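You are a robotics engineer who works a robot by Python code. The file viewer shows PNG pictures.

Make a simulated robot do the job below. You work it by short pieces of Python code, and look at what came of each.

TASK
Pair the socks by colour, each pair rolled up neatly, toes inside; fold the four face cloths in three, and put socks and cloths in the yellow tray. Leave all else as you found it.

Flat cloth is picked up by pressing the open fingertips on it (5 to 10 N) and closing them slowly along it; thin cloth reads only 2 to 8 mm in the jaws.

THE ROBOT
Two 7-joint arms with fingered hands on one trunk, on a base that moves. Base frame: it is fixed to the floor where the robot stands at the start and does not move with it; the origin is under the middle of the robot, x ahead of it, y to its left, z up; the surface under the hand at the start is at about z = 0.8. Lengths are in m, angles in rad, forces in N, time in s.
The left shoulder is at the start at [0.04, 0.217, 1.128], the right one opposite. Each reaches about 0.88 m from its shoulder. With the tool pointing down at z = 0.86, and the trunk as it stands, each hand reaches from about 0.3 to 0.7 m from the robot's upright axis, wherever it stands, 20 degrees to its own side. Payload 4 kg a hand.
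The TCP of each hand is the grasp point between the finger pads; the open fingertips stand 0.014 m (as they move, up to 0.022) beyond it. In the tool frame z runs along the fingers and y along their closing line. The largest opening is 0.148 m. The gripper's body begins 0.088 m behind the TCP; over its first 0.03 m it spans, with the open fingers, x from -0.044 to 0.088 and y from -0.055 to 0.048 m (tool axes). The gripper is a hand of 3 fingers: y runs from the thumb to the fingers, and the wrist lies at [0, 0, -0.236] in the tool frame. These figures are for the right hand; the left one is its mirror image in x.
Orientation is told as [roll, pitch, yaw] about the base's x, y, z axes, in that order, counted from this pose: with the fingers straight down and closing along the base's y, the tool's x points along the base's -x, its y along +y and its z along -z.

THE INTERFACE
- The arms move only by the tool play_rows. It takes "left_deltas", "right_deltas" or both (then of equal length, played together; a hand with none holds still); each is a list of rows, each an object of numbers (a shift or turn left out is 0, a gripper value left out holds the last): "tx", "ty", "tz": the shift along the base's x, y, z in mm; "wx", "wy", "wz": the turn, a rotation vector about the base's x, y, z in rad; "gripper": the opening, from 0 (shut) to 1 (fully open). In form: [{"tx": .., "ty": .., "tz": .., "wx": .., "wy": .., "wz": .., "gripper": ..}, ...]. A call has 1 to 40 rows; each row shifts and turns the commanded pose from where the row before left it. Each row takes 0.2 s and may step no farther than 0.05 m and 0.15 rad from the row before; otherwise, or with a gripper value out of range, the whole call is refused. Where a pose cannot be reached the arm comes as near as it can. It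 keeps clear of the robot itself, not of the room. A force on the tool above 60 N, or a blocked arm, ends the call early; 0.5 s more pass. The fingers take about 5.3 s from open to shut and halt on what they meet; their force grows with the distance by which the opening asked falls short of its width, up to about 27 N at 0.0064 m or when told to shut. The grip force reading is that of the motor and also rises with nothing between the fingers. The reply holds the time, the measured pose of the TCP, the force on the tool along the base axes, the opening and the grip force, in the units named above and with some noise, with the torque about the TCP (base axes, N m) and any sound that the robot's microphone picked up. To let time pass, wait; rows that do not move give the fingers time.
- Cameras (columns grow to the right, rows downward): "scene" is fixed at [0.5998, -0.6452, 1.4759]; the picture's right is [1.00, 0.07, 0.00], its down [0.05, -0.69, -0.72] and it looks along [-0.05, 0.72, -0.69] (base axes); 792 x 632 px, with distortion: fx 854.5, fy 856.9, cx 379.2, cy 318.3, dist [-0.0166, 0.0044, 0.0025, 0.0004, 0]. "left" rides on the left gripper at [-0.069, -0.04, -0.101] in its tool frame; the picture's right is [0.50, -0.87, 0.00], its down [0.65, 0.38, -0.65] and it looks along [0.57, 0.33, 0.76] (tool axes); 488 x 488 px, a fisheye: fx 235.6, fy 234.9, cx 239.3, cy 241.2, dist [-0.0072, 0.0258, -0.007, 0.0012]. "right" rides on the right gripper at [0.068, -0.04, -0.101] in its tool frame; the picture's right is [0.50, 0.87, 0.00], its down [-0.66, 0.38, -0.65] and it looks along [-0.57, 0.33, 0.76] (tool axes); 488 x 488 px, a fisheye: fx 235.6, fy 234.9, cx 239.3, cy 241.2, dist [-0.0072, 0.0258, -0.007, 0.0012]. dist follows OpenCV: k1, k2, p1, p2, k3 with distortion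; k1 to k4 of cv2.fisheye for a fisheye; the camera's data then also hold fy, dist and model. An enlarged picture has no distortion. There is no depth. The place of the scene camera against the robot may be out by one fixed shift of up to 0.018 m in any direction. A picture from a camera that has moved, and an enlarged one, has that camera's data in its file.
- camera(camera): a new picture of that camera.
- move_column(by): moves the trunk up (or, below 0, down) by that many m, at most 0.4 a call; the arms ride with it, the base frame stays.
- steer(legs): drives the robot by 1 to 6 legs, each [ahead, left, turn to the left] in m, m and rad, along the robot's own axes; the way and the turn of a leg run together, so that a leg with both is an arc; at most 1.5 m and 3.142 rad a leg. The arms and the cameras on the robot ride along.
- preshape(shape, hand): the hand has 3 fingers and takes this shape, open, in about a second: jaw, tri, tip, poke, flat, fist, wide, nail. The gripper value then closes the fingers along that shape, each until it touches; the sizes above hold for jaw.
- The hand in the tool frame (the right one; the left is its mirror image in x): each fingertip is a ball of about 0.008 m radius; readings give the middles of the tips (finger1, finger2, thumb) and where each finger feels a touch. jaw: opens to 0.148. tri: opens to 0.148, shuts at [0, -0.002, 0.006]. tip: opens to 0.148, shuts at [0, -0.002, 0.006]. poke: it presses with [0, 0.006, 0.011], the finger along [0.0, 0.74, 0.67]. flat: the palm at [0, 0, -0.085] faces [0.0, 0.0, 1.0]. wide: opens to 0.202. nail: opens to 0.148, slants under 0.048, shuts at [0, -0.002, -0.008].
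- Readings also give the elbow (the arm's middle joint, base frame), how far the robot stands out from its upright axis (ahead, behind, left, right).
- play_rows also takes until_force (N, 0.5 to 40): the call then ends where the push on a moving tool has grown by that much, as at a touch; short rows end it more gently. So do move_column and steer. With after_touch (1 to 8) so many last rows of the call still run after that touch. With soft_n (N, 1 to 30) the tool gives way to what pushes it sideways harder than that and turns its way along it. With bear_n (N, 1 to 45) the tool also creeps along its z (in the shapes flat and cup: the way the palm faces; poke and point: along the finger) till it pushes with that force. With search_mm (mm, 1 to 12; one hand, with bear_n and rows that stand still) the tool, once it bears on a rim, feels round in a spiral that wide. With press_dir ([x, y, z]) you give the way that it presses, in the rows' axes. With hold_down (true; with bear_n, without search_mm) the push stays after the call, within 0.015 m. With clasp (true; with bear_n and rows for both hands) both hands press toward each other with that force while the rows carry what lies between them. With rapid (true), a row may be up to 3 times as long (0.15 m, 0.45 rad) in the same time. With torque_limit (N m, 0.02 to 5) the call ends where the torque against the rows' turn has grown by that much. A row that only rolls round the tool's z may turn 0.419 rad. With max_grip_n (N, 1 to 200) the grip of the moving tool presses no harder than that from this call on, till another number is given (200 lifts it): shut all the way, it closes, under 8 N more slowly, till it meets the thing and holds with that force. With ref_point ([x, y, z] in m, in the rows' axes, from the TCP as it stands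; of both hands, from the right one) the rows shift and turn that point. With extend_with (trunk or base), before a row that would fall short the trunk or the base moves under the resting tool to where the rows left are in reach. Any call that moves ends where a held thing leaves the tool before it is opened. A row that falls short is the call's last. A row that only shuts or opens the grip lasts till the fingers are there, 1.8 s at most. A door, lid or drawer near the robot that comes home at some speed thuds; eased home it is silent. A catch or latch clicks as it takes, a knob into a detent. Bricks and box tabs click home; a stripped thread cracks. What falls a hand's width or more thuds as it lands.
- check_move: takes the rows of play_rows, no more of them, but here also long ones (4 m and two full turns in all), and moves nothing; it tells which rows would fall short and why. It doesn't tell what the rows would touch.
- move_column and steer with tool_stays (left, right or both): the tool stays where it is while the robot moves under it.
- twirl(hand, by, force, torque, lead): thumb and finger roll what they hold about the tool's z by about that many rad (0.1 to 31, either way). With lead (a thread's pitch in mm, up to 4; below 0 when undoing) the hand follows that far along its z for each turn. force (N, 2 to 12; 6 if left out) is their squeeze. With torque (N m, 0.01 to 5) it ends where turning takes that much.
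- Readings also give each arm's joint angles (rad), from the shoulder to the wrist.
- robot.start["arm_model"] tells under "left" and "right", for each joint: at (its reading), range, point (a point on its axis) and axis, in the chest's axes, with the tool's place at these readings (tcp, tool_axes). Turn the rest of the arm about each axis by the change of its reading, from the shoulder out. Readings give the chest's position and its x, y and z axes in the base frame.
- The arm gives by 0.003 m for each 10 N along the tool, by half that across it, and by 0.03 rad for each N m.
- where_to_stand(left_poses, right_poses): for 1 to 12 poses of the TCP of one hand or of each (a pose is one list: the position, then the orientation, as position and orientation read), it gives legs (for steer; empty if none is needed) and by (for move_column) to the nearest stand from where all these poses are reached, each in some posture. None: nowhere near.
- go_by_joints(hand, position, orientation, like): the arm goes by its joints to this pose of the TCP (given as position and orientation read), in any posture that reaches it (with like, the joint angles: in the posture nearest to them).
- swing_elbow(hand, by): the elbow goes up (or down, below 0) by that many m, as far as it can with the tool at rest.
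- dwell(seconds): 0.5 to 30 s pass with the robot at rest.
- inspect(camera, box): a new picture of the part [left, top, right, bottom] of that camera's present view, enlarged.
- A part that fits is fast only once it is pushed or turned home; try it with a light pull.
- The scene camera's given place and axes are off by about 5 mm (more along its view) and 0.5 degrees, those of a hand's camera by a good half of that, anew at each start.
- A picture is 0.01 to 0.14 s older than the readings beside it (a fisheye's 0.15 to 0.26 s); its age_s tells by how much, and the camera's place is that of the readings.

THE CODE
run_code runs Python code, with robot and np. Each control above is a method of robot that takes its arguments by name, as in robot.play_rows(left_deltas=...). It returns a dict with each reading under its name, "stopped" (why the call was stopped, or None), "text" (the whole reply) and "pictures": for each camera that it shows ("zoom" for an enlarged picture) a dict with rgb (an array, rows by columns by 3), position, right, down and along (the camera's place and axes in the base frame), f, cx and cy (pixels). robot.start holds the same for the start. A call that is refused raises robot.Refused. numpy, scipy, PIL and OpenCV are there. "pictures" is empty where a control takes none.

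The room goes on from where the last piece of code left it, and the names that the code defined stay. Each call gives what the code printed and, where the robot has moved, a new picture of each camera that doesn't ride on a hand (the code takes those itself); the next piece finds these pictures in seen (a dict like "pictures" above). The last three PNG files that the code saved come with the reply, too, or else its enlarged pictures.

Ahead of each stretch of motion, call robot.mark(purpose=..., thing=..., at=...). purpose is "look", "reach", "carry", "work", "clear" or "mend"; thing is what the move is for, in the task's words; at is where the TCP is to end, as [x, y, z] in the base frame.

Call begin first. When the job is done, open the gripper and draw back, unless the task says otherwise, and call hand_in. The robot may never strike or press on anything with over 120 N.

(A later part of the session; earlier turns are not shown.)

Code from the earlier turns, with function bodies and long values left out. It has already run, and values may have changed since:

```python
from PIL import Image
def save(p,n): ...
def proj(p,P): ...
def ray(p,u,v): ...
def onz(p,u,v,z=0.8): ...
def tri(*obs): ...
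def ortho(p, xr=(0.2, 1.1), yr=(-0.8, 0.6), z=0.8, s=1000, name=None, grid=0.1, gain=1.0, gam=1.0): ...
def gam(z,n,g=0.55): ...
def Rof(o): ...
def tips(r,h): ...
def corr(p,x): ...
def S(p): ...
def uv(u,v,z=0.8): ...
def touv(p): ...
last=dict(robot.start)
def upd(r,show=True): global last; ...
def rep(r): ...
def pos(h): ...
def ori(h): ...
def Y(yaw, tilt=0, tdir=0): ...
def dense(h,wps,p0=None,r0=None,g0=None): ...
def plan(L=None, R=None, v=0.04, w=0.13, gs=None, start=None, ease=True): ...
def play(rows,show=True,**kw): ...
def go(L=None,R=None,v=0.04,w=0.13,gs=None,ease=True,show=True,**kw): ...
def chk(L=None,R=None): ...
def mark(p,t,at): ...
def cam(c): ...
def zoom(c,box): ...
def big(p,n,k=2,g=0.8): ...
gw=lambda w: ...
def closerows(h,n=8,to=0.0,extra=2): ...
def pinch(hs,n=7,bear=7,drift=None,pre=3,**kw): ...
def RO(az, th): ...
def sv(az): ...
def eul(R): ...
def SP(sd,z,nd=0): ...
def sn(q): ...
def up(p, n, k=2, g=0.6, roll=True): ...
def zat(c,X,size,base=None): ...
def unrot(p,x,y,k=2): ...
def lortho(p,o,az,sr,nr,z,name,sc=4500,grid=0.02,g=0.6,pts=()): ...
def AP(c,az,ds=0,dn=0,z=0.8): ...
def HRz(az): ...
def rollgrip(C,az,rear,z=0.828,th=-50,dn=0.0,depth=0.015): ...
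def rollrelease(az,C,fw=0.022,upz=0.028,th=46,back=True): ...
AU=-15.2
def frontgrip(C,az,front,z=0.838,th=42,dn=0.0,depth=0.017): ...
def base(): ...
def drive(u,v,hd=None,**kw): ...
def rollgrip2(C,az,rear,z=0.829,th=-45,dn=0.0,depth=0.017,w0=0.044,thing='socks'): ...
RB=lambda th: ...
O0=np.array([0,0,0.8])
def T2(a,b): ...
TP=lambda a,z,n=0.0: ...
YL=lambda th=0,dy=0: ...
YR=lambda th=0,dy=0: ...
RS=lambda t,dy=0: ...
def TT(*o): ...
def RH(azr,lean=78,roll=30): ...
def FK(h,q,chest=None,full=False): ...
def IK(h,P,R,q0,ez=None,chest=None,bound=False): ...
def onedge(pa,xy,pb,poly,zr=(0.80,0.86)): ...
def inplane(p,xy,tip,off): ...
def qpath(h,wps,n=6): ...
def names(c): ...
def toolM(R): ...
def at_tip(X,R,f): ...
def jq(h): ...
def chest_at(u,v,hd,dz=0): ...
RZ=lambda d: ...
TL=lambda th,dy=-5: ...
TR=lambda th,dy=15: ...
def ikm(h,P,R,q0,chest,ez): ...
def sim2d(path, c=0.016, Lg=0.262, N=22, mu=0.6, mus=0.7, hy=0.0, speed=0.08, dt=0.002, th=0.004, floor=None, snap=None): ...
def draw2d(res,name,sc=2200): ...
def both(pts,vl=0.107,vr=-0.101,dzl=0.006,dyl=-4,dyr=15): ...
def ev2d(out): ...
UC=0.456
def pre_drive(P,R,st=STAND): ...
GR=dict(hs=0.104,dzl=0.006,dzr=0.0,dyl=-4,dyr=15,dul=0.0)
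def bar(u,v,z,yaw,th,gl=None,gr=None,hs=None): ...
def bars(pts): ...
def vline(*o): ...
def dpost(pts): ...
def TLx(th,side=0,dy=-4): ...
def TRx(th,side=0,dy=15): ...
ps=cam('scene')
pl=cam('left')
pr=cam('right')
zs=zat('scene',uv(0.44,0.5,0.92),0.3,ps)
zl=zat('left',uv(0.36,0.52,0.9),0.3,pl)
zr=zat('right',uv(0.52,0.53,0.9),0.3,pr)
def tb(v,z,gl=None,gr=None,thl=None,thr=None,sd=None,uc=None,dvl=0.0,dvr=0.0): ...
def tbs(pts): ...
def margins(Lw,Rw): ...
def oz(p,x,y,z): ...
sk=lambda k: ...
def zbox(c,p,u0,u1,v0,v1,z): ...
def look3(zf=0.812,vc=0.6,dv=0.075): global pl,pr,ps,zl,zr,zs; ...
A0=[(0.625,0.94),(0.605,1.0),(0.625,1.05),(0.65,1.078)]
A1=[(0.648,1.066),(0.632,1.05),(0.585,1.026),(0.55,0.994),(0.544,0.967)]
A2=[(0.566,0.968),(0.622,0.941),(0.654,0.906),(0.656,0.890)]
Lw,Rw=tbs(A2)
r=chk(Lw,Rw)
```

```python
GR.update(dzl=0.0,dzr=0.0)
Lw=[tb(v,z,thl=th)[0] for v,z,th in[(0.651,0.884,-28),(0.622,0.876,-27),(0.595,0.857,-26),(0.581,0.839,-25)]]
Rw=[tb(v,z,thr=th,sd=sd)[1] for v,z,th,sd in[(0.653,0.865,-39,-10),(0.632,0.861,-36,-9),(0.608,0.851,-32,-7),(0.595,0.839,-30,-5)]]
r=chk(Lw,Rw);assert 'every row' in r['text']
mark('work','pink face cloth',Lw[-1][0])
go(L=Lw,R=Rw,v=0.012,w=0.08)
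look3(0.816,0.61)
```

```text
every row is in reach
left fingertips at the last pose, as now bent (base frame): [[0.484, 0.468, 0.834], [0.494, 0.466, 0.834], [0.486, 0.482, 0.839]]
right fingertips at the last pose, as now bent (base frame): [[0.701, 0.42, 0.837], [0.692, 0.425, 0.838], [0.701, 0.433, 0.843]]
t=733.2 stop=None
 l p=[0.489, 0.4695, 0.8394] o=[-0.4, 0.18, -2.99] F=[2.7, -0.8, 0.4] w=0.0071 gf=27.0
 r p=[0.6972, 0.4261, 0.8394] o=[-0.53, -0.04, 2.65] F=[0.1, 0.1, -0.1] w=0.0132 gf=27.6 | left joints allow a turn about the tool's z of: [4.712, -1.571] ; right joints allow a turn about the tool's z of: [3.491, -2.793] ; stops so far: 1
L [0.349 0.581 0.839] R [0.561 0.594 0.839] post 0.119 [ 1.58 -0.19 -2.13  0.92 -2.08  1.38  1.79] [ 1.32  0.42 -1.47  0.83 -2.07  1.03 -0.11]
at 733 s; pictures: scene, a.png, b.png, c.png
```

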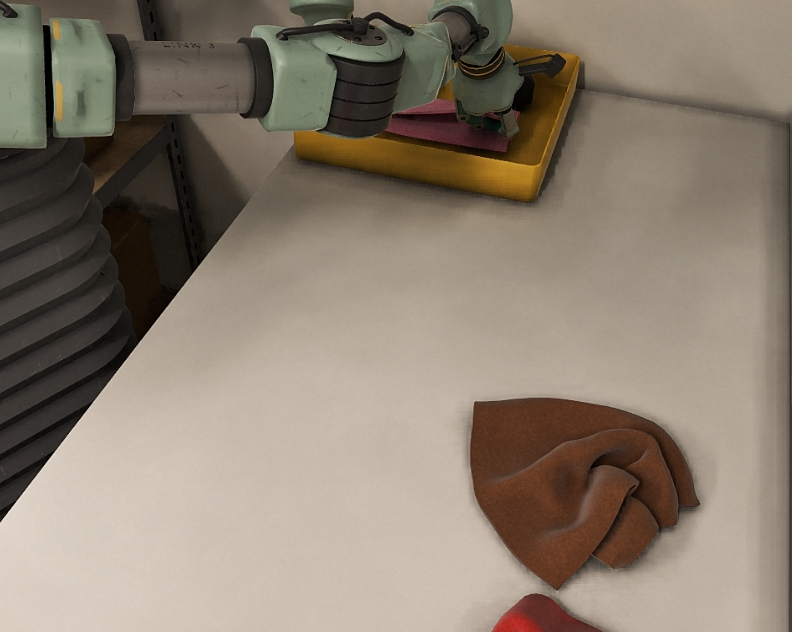

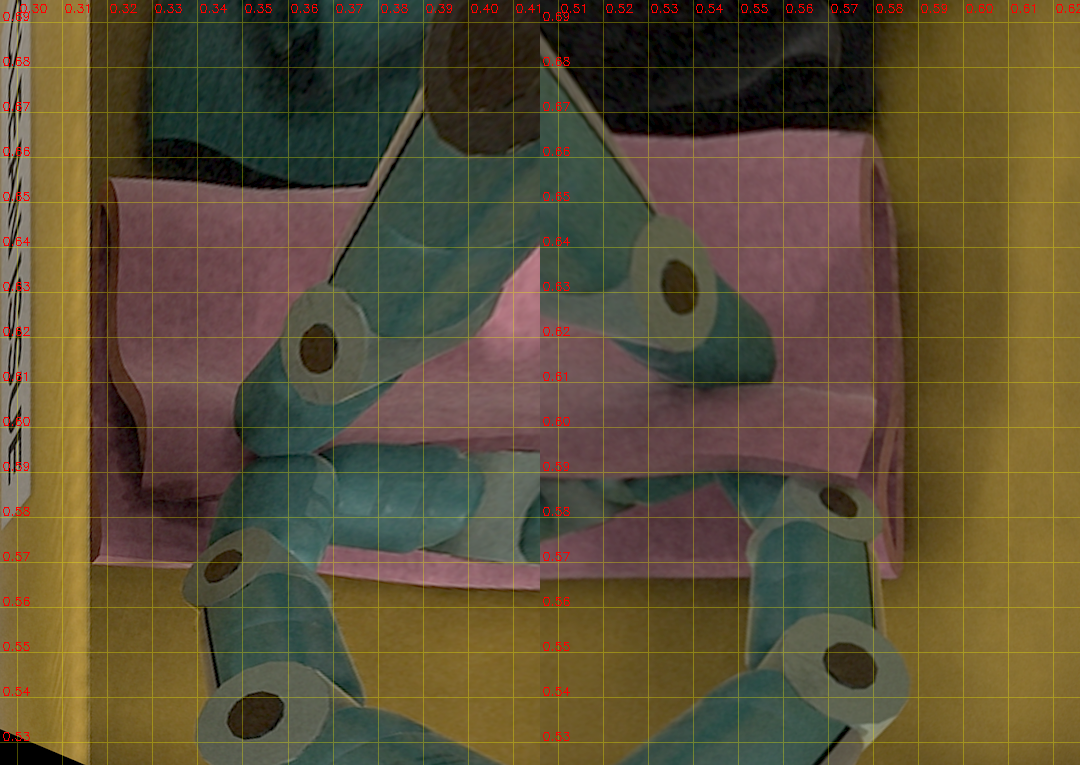

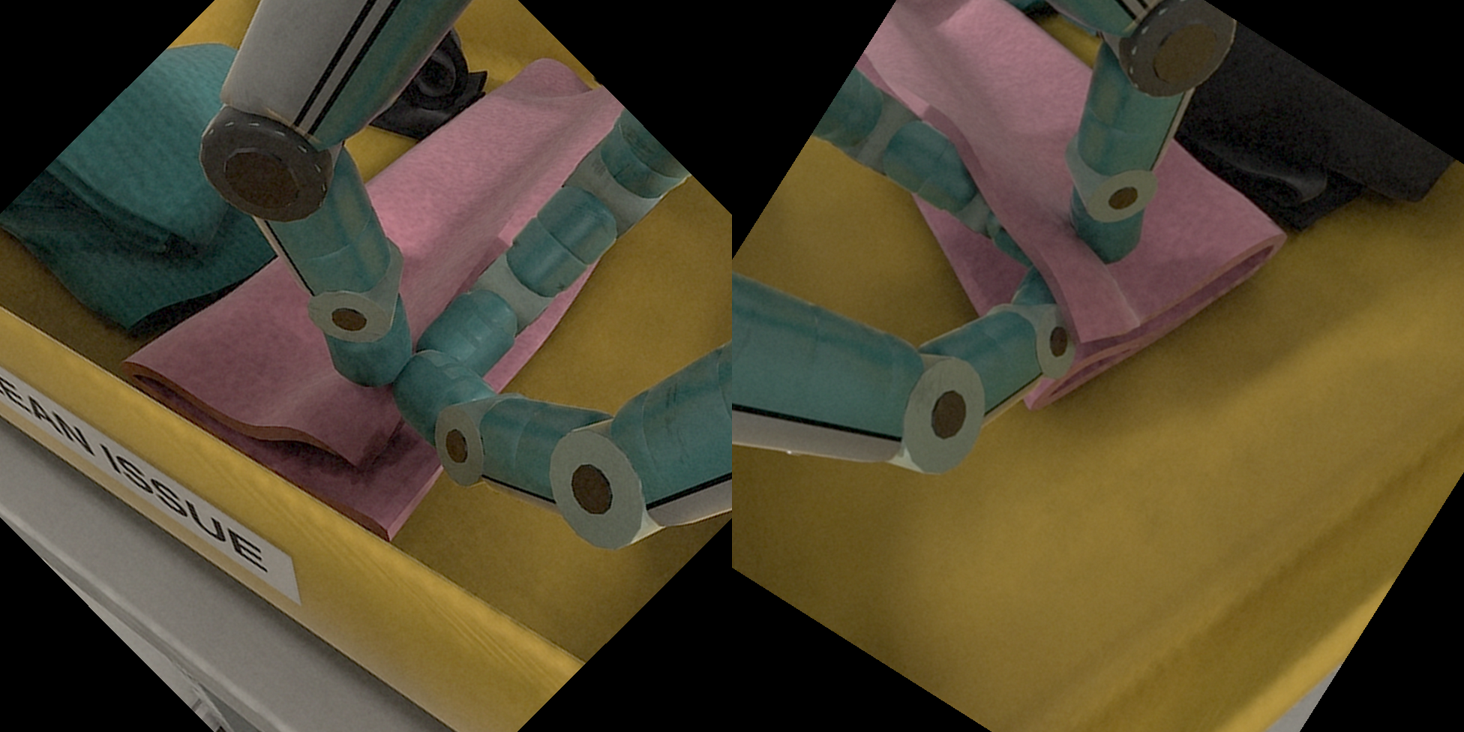

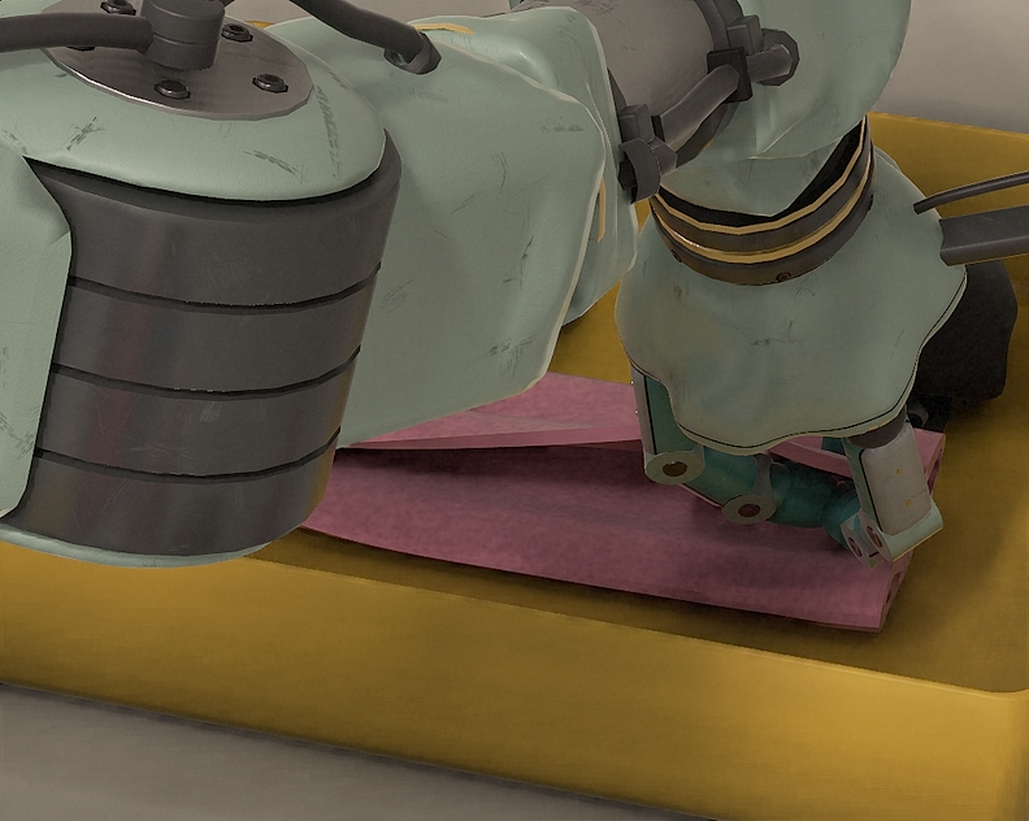

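```python
g1=gw(0.028)
Lw=[tb(0.573,0.837,thl=-25)[0],tb(0.567,0.839,gl=g1,thl=-25)[0],tb(0.55,0.855,gl=g1,thl=-24)[0],tb(0.535,0.92,gl=gw(0.032),thl=-20)[0]]
Rw=[tb(0.589,0.838,thr=-30,sd=-5)[1],tb(0.58,0.840,gr=g1,thr=-30,sd=-5)[1],tb(0.556,0.853,gr=g1,thr=-28,sd=-5)[1],tb(0.535,0.92,gr=gw(0.032),thr=-22,sd=-6)[1]]
r=chk(Lw,Rw);assert 'every row' in r['text']
mark('clear','pink face cloth',Lw[-1][0])
go(L=Lw,R=Rw,v=[0.008,0.008,0.012,0.025],w=0.08,gs=0.035)
look3(0.818,0.61)
```

```text
every row is in reach
left fingertips at the last pose, as now bent (base frame): [[0.473, 0.423, 0.915], [0.483, 0.421, 0.915], [0.475, 0.437, 0.919]]
right fingertips at the last pose, as now bent (base frame): [[0.686, 0.362, 0.918], [0.677, 0.367, 0.919], [0.687, 0.376, 0.922]]
t=737.3 stop=None
 l p=[0.477, 0.424, 0.9199] o=[-0.31, 0.15, -2.98] F=[-0.1, -0.1, -0.6] w=0.0329 gf=0.1
 r p=[0.682, 0.3681, 0.9205] o=[-0.4, 0.0, 2.63] F=[2.2, 0.1, -0.1] w=0.0308 gf=0.0 | left joints allow a turn about the tool's z of: [4.712, -1.571] ; right joints allow a turn about the tool's z of: [3.316, -2.967] ; stops so far: 1
L [0.349 0.534 0.92 ] R [0.562 0.534 0.92 ] post 0.112 [ 1.76 -0.15 -2.03  1.12 -1.98  1.51  1.78] [ 1.5   0.58 -1.54  1.15 -2.14  1.37 -0.04]
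at 737 s; pictures: scene, a.png, b.png, c.png
```

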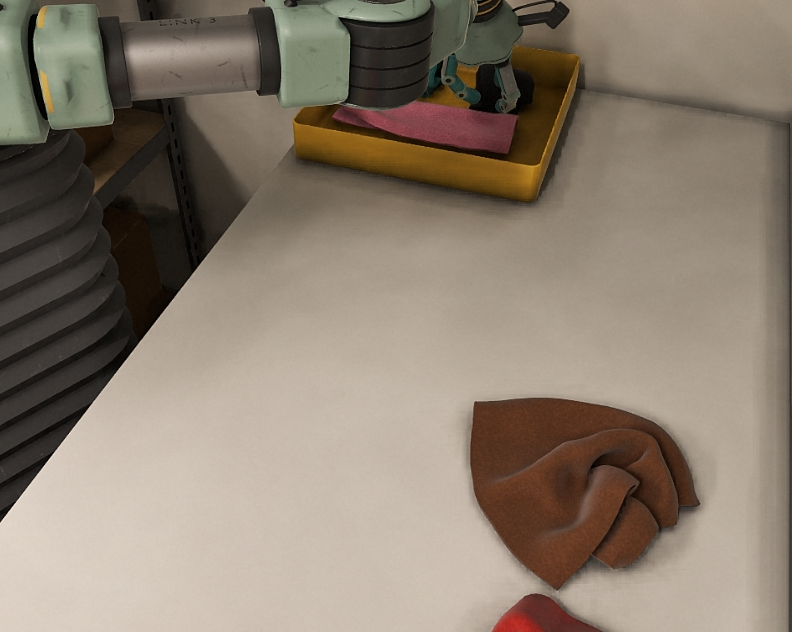

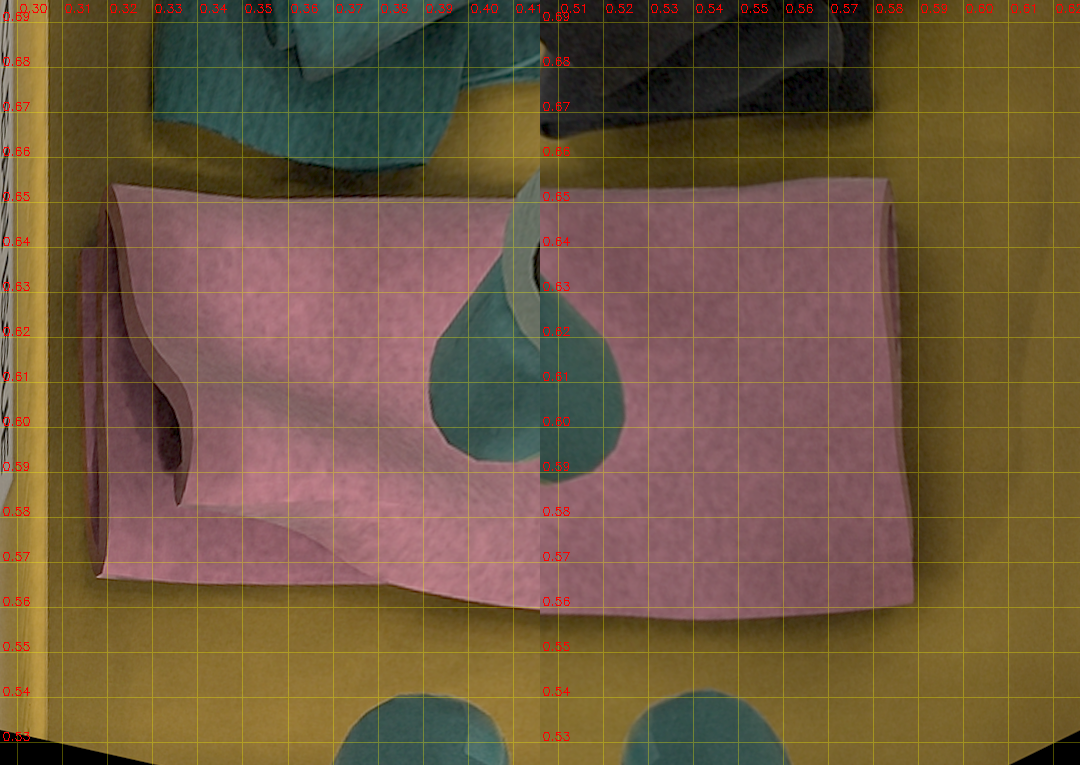

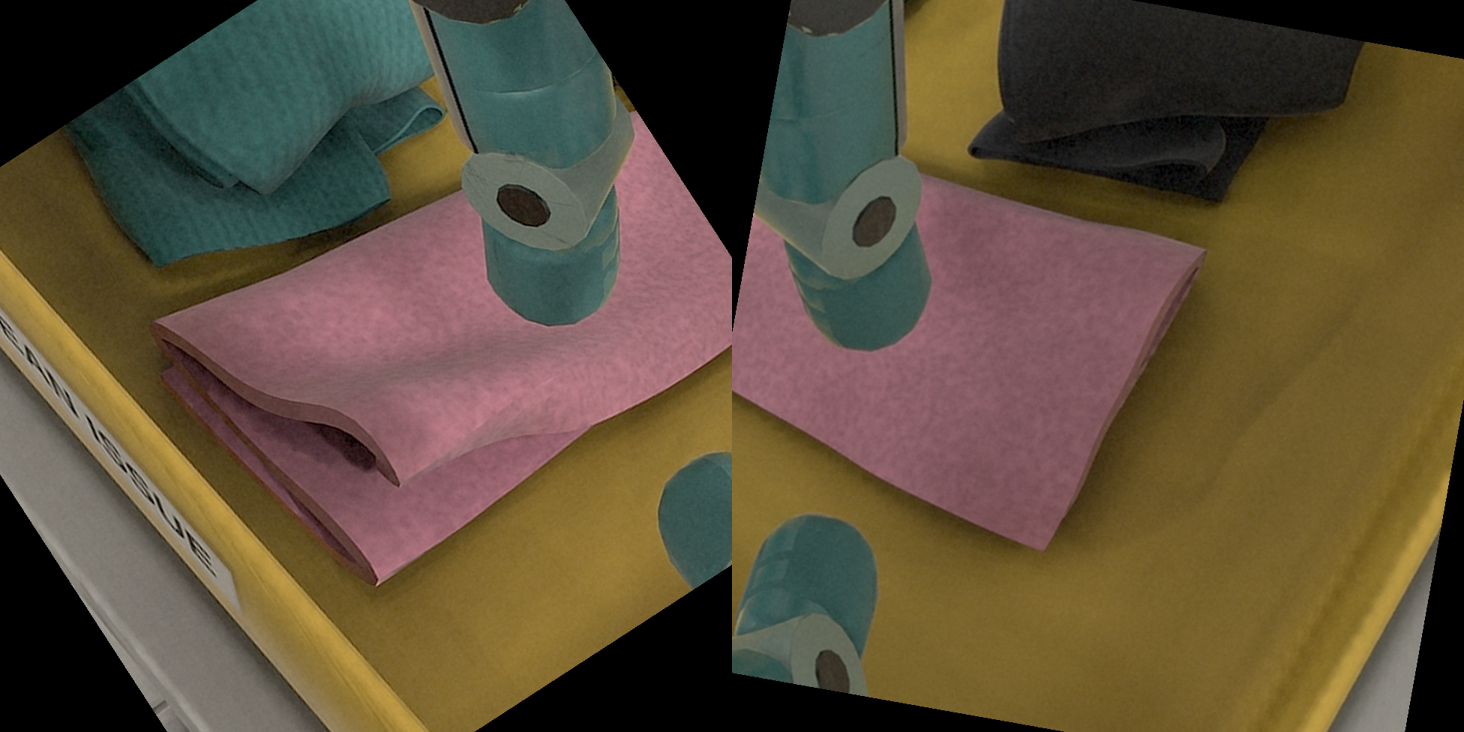

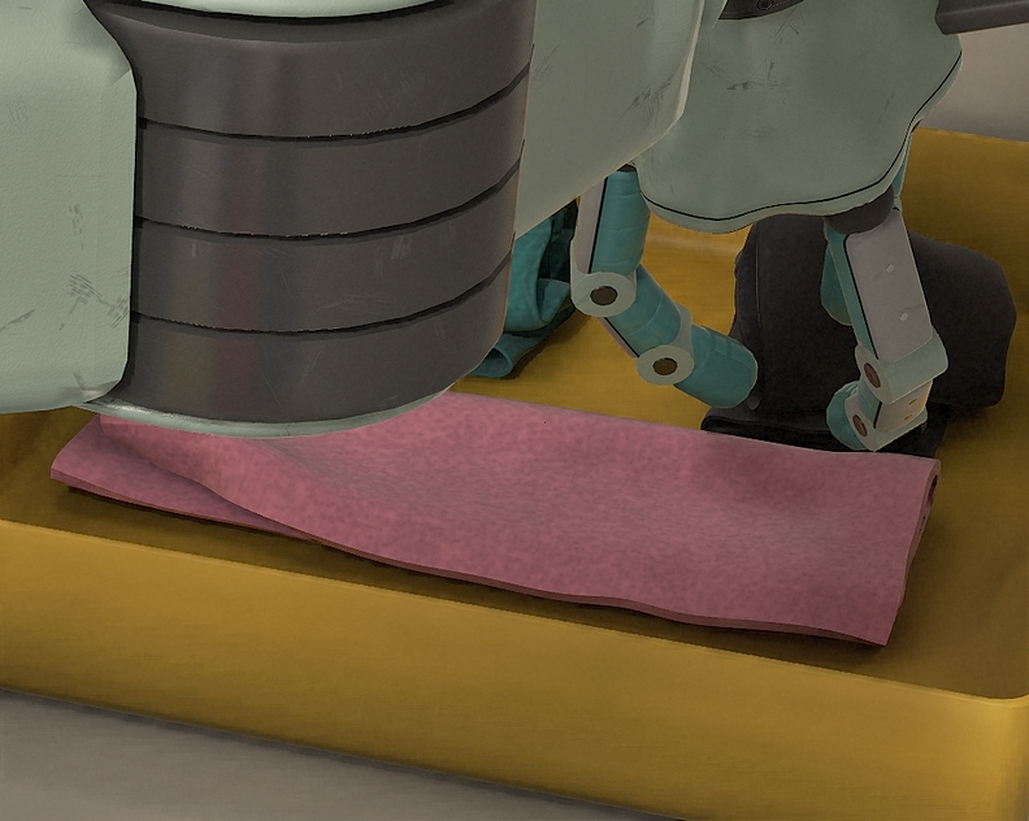

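```python
zb=zat('scene',uv(0.77,0.04,0.81),0.26,ps);big(zb,'a.png',1.3,0.55)
lortho(zb,O0,AU,(0.62,0.92),(-0.12,0.18),0.804,'b.png',sc=3200,g=0.55)
zrr=zoom('scene',[470,470,730,632]);print(zrr['rgb'].shape);big(zrr,'c.png',1.3,0.6)
```

```text
(632, 792, 3)
at 737 s; pictures: a.png, b.png, c.png
```

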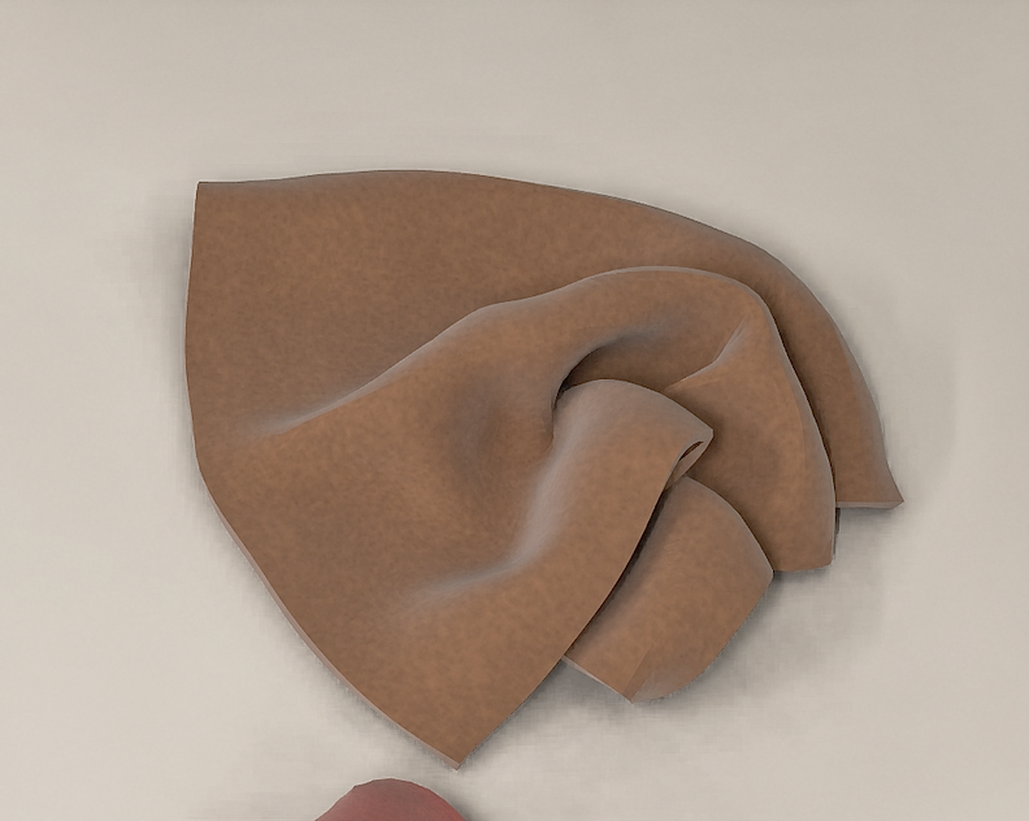

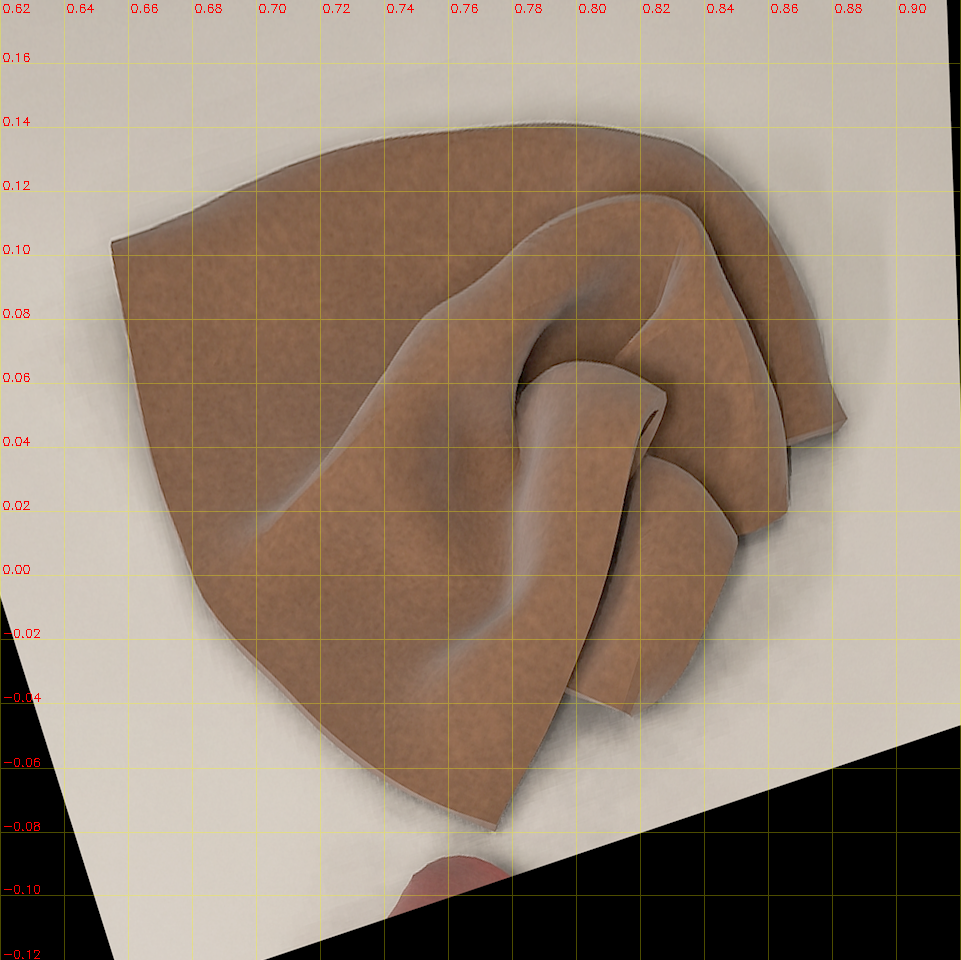

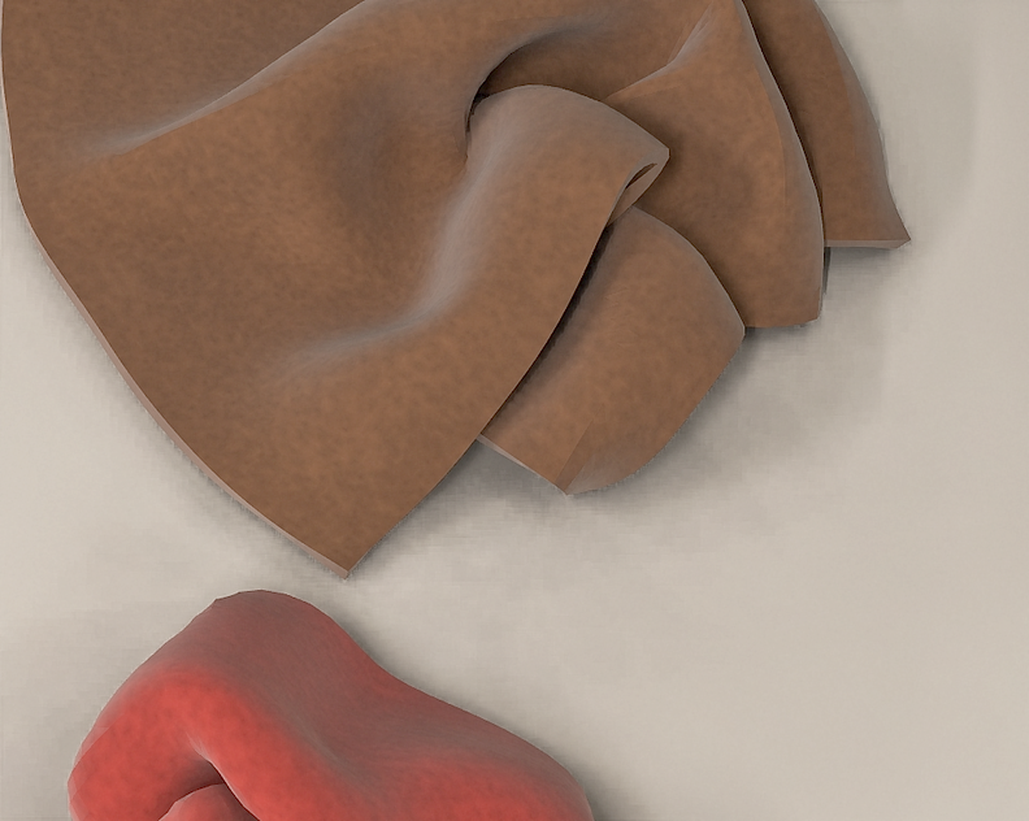

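```python
Pb=uv(0.763,-0.046,0.878)
Rb=Y(44.8+81,4,AU+180)
Rw=[(uv(0.62,0.44,0.965),Y(44.8+100,20,AU-125),None),(uv(0.735,0.17,0.965),Y(44.8+88,8,AU-160),None),(uv(0.762,-0.02,0.915),Rb,None),(Pb,Rb,gw(0.03))]
margins(None,Rw);r=chk(None,Rw);assert 'every row' in r['text']
mark('reach','brown face cloth',Pb)
go(R=Rw,v=0.04)
pr=cam('right');ps=cam('scene');zr=zat('right',uv(0.765,-0.05,0.81),0.13,pr);up(zr,'a.png')
lortho(zr,O0,AU,(0.70,0.84),(-0.11,0.02),0.806,'b.png',sc=6000,grid=0.01,g=0.5)
print([touv(t).round(3) for t in tips(last,'right')],jq('right'),touv(last['right_elbow']))
```

```text
r j3:0.43 | j3:0.39 | j2:0.86 | j2:0.83
every row is in reach
right fingertips at the last pose, as now bent (base frame): [[0.727, -0.268, 0.873], [0.703, -0.235, 0.871], [0.743, -0.231, 0.874]]
t=741.5 stop=None
 l p=[0.4769, 0.4241, 0.9196] o=[-0.31, 0.15, -2.98] F=[0.1, 0.0, -0.3] w=0.0329 gf=0.1
 r p=[0.7243, -0.2448, 0.8785] o=[-0.04, 0.05, 2.19] F=[1.4, 0.5, 1.0] w=0.0307 gf=0.0 | right joints allow a turn about the tool's z of: [3.491, -2.443] ; stops so far: 1
[array([ 0.772, -0.068,  0.872]), array([ 0.74 , -0.042,  0.871]), array([ 0.778, -0.029,  0.873])] [ 1.648  1.691 -1.824  1.429 -2.087  1.606 -0.548] [ 0.5315 -0.2245  1.166 ]
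at 741 s; pictures: scene, a.png, b.png
```

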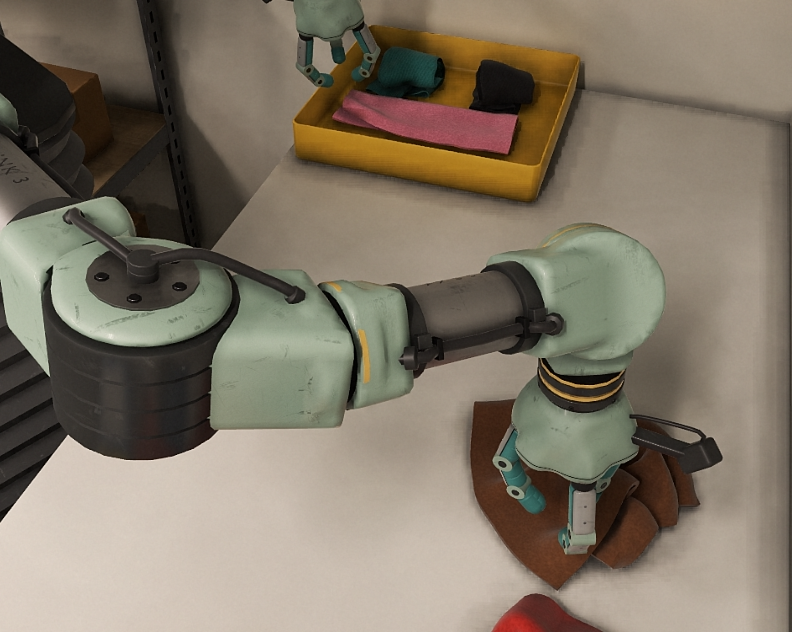

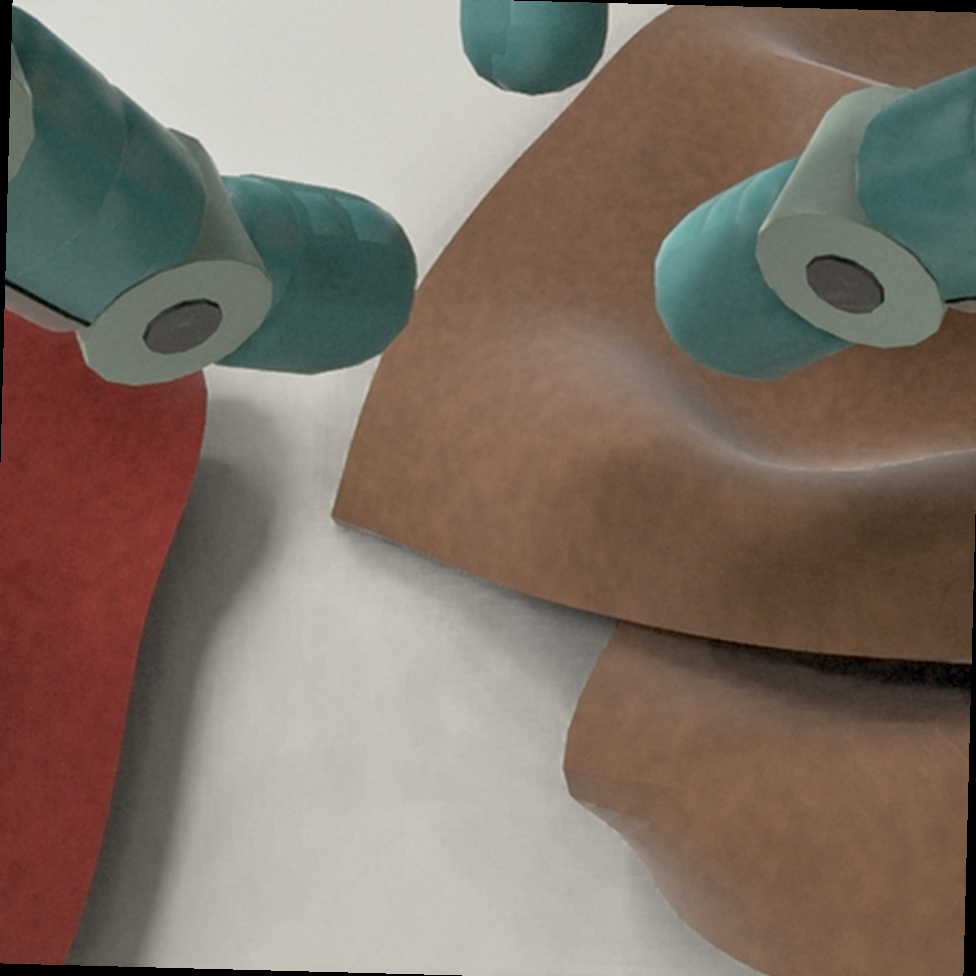

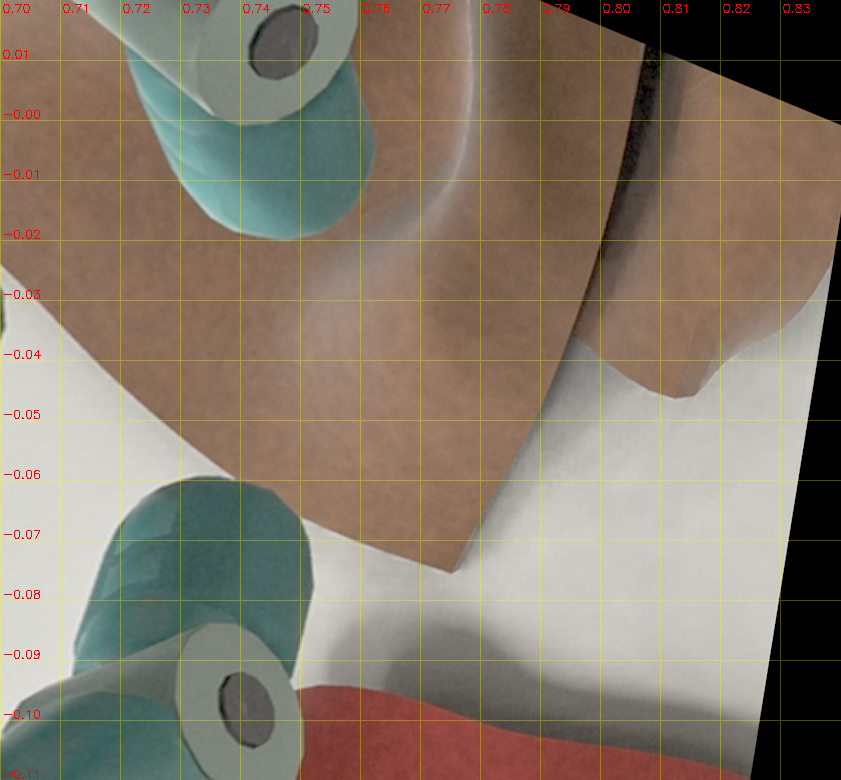

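```python
Pb=uv(0.762,-0.0425,0.829)
mark('reach','brown face cloth',uv(0.762,-0.0425,0.816))
go(R=[(Pb,Y(44.8+81,1,AU+180),None)],v=0.022)
play({'right_deltas':[dict(tz=-3)]*6},until_force=4)
pinch(['right'])
print([touv(t).round(3) for t in tips(last,'right')])
pr=cam('right');zr=zat('right',pos('right'),0.12,pr);up(zr,'a.png')
```

```text
t=742.8 stop=None
 l p=[0.4769, 0.4239, 0.9198] o=[-0.31, 0.15, -2.98] F=[-0.1, 0.0, -0.2] w=0.0329 gf=0.0
 r p=[0.7238, -0.2409, 0.8289] o=[-0.01, 0.02, 2.2] F=[1.5, 0.2, 0.7] w=0.0307 gf=0.0 | right joints allow a turn about the tool's z of: [3.491, -2.443] ; stops so far: 1
t=744.5 stop=stopped in row 6 (right hand): the force on the tool changed by as much as was asked; the commanded pose now lies on the row's line, as far along as the tool got
 l p=[0.4769, 0.4237, 0.9195] o=[-0.31, 0.15, -2.98] F=[-0.6, 0.1, -0.5] w=0.0329 gf=0.1
 r p=[0.7241, -0.2404, 0.8193] o=[-0.02, 0.02, 2.2] F=[1.1, -0.2, 3.5] w=0.0288 gf=0.1 | right joints allow a turn about the tool's z of: [3.491, -2.443] ; stops so far: 1 ; stopped in row 6 (right hand): the force on the tool changed by as much as was asked; the commanded pose now lies on the row's line, as far along as the tool got
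t=748.4 stop=None
 l p=[0.4765, 0.4241, 0.9199] o=[-0.31, 0.15, -2.98] F=[0.1, -0.2, -0.4] w=0.0330 gf=0.1
 r p=[0.7242, -0.2408, 0.8145] o=[-0.02, 0.02, 2.2] F=[2.4, 0.0, 5.9] w=0.0158 gf=26.8 | right joints allow a turn about the tool's z of: [3.491, -2.443] ; stops so far: 1
[array([ 0.766, -0.053,  0.811]), array([ 0.756, -0.038,  0.812]), array([ 0.767, -0.037,  0.813])]
at 748 s; pictures: scene, a.png
```

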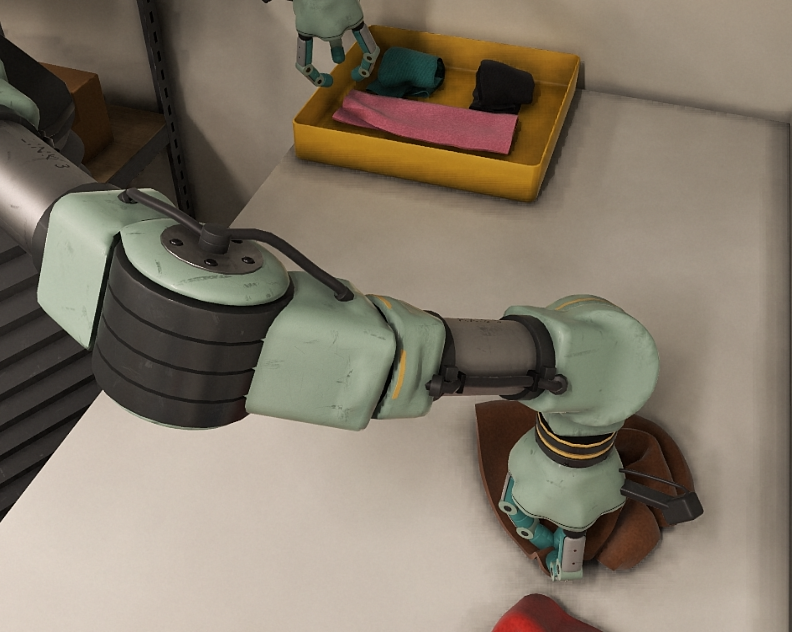

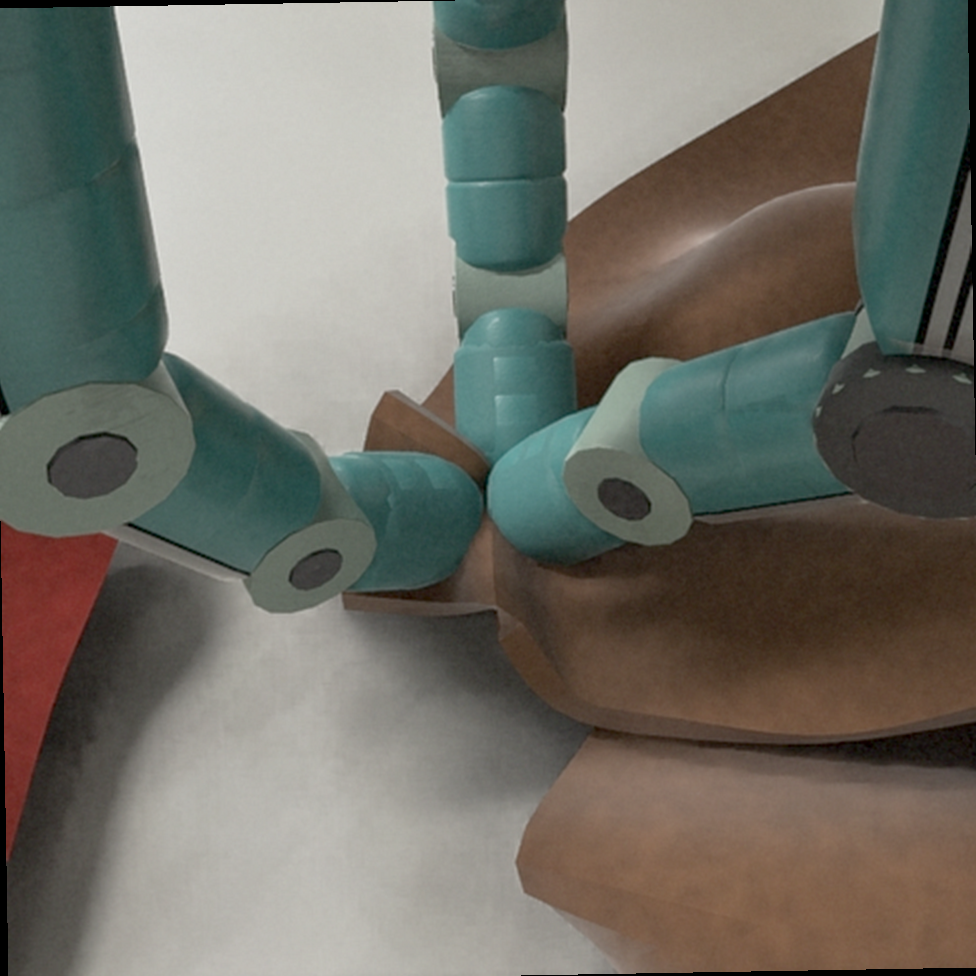

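```python
def LH(az,lean=65,roll=30): return Y(104.8-roll+az+90,lean,AU+az+180)
RHOLD=lambda dy=105,lean=25: Y(44.8+dy,lean,AU-138)
Rw=[(uv(0.762,-0.04,0.88),Y(44.8+81,3,AU+180),None),(uv(0.76,0.0,1.03),Y(44.8+88,12,AU-170),None),(uv(0.74,0.15,1.17),Y(44.8+98,22,AU-150),None),(uv(0.70,0.34,1.225),RHOLD(105,28),None)]
Lw=[(uv(0.36,0.53,0.945),TL(-20,-6),None),(uv(0.41,0.50,0.975),Y(104.8+75,27,AU-135),None),(uv(0.47,0.45,0.99),Y(104.8+66,43,AU-165),None),(uv(0.53,0.40,0.99),LH(0,60,30),gw(0.04))]
margins(Lw,Rw);r=chk(Lw,Rw)
for az,ln,P_ in[(0,60,(0.62,0.38,0.99)),(0,70,(0.64,0.38,0.99)),(-15,65,(0.64,0.34,0.99)),(-30,65,(0.62,0.34,0.99)),(15,65,(0.64,0.38,0.99))]:
    print(az,ln,end=' ');margins([(uv(*P_),LH(az,ln),None)],None)
```

```text
l j2:0.25 d0.11 | j2:0.32 d0.10 | j2:0.35 d0.09 | j2:0.30 d0.10
   r j2:0.88 | j2:0.66 | j2:0.49 | j2:0.26
every row is in reach
left fingertips at the last pose, as now bent (base frame): [[0.609, 0.237, 0.97], [0.629, 0.231, 1.005], [0.628, 0.269, 0.987]]
right fingertips at the last pose, as now bent (base frame): [[0.772, 0.136, 1.221], [0.76, 0.149, 1.219], [0.769, 0.152, 1.224]]
0 60    l j2:0.02 d0.16
0 70    l j2:-0.01 E1 d0.17
-15 65    l j7:-0.24 E4 d0.19
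-30 65    l j2:-0.13 E9 d0.18
15 65    l j2:-0.10 d0.18
at 748 s; pictures: scene
```

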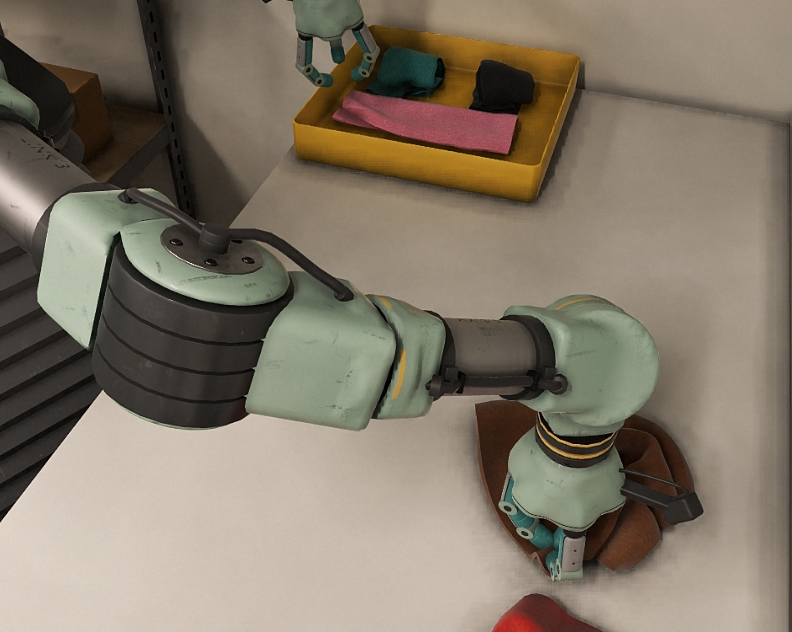

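```python
Rw=[(uv(0.762,-0.04,0.88),Y(44.8+81,3,AU+180),None),(uv(0.755,0.0,1.04),Y(44.8+88,12,AU-170),None),(uv(0.71,0.15,1.18),Y(44.8+98,22,AU-150),None),(uv(0.635,0.35,1.228),RHOLD(105,27),None)]
Lw=[(uv(0.36,0.53,0.945),TL(-20,-6),None),(uv(0.40,0.50,0.975),Y(104.8+78,25,AU-130),None),(uv(0.45,0.455,0.99),Y(104.8+68,36,AU-160),None),(uv(0.485,0.41,0.985),LH(0,46,30),gw(0.04))]
margins(Lw,Rw);r=chk(Lw,Rw);assert 'every row' in r['text']
mark('carry','brown face cloth',Rw[-1][0])
go(L=Lw,R=Rw,v=[0.025,0.035,0.035,0.03])
def state(): print('L',touv(pos('left')).round(3),'R',touv(pos('right')).round(3),'post',round(dpost(FK('left',jq('left'),None,True)[2]),3),jq('left').round(2),jq('right').round(2))
state()
pl=cam('left');pr=cam('right');ps=cam('scene')
zs=zoom('scene',[430,0,730,240]);big(zs,'a.png',1.3,0.55);up(pl,'b.png',g=0.5);up(pr,'c.png',g=0.5)
```

```text
l j2:0.25 d0.11 | j2:0.32 d0.10 | j2:0.35 d0.09 | j2:0.34 d0.09
   r j2:0.88 | j2:0.65 | j2:0.49 | j2:0.26
every row is in reach
left fingertips at the last pose, as now bent (base frame): [[0.564, 0.259, 0.967], [0.591, 0.252, 0.996], [0.587, 0.291, 0.981]]
right fingertips at the last pose, as now bent (base frame): [[0.712, 0.163, 1.224], [0.7, 0.176, 1.222], [0.709, 0.179, 1.227]]
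t=753.6 stop=None
 l p=[0.5756, 0.2679, 0.985] o=[0.0, 0.81, 2.88] F=[-1.7, 1.0, 1.0] w=0.0393 gf=0.0
 r p=[0.7047, 0.1713, 1.2256] o=[-0.4, 0.24, 2.57] F=[2.5, -0.4, -0.2] w=0.0154 gf=27.2 | left joints allow a turn about the tool's z of: [5.236, -1.745] ; right joints allow a turn about the tool's z of: [3.665, -2.618] ; stops so far: 1
L [0.485 0.409 0.985] R [0.635 0.35  1.226] post 0.083 [ 1.58 -0.01 -1.67  1.43 -2.16  0.86  1.89] [ 2.05  0.88 -1.45  1.43 -2.5   2.24 -0.55]
at 757 s; pictures: scene, a.png, b.png, c.png
```

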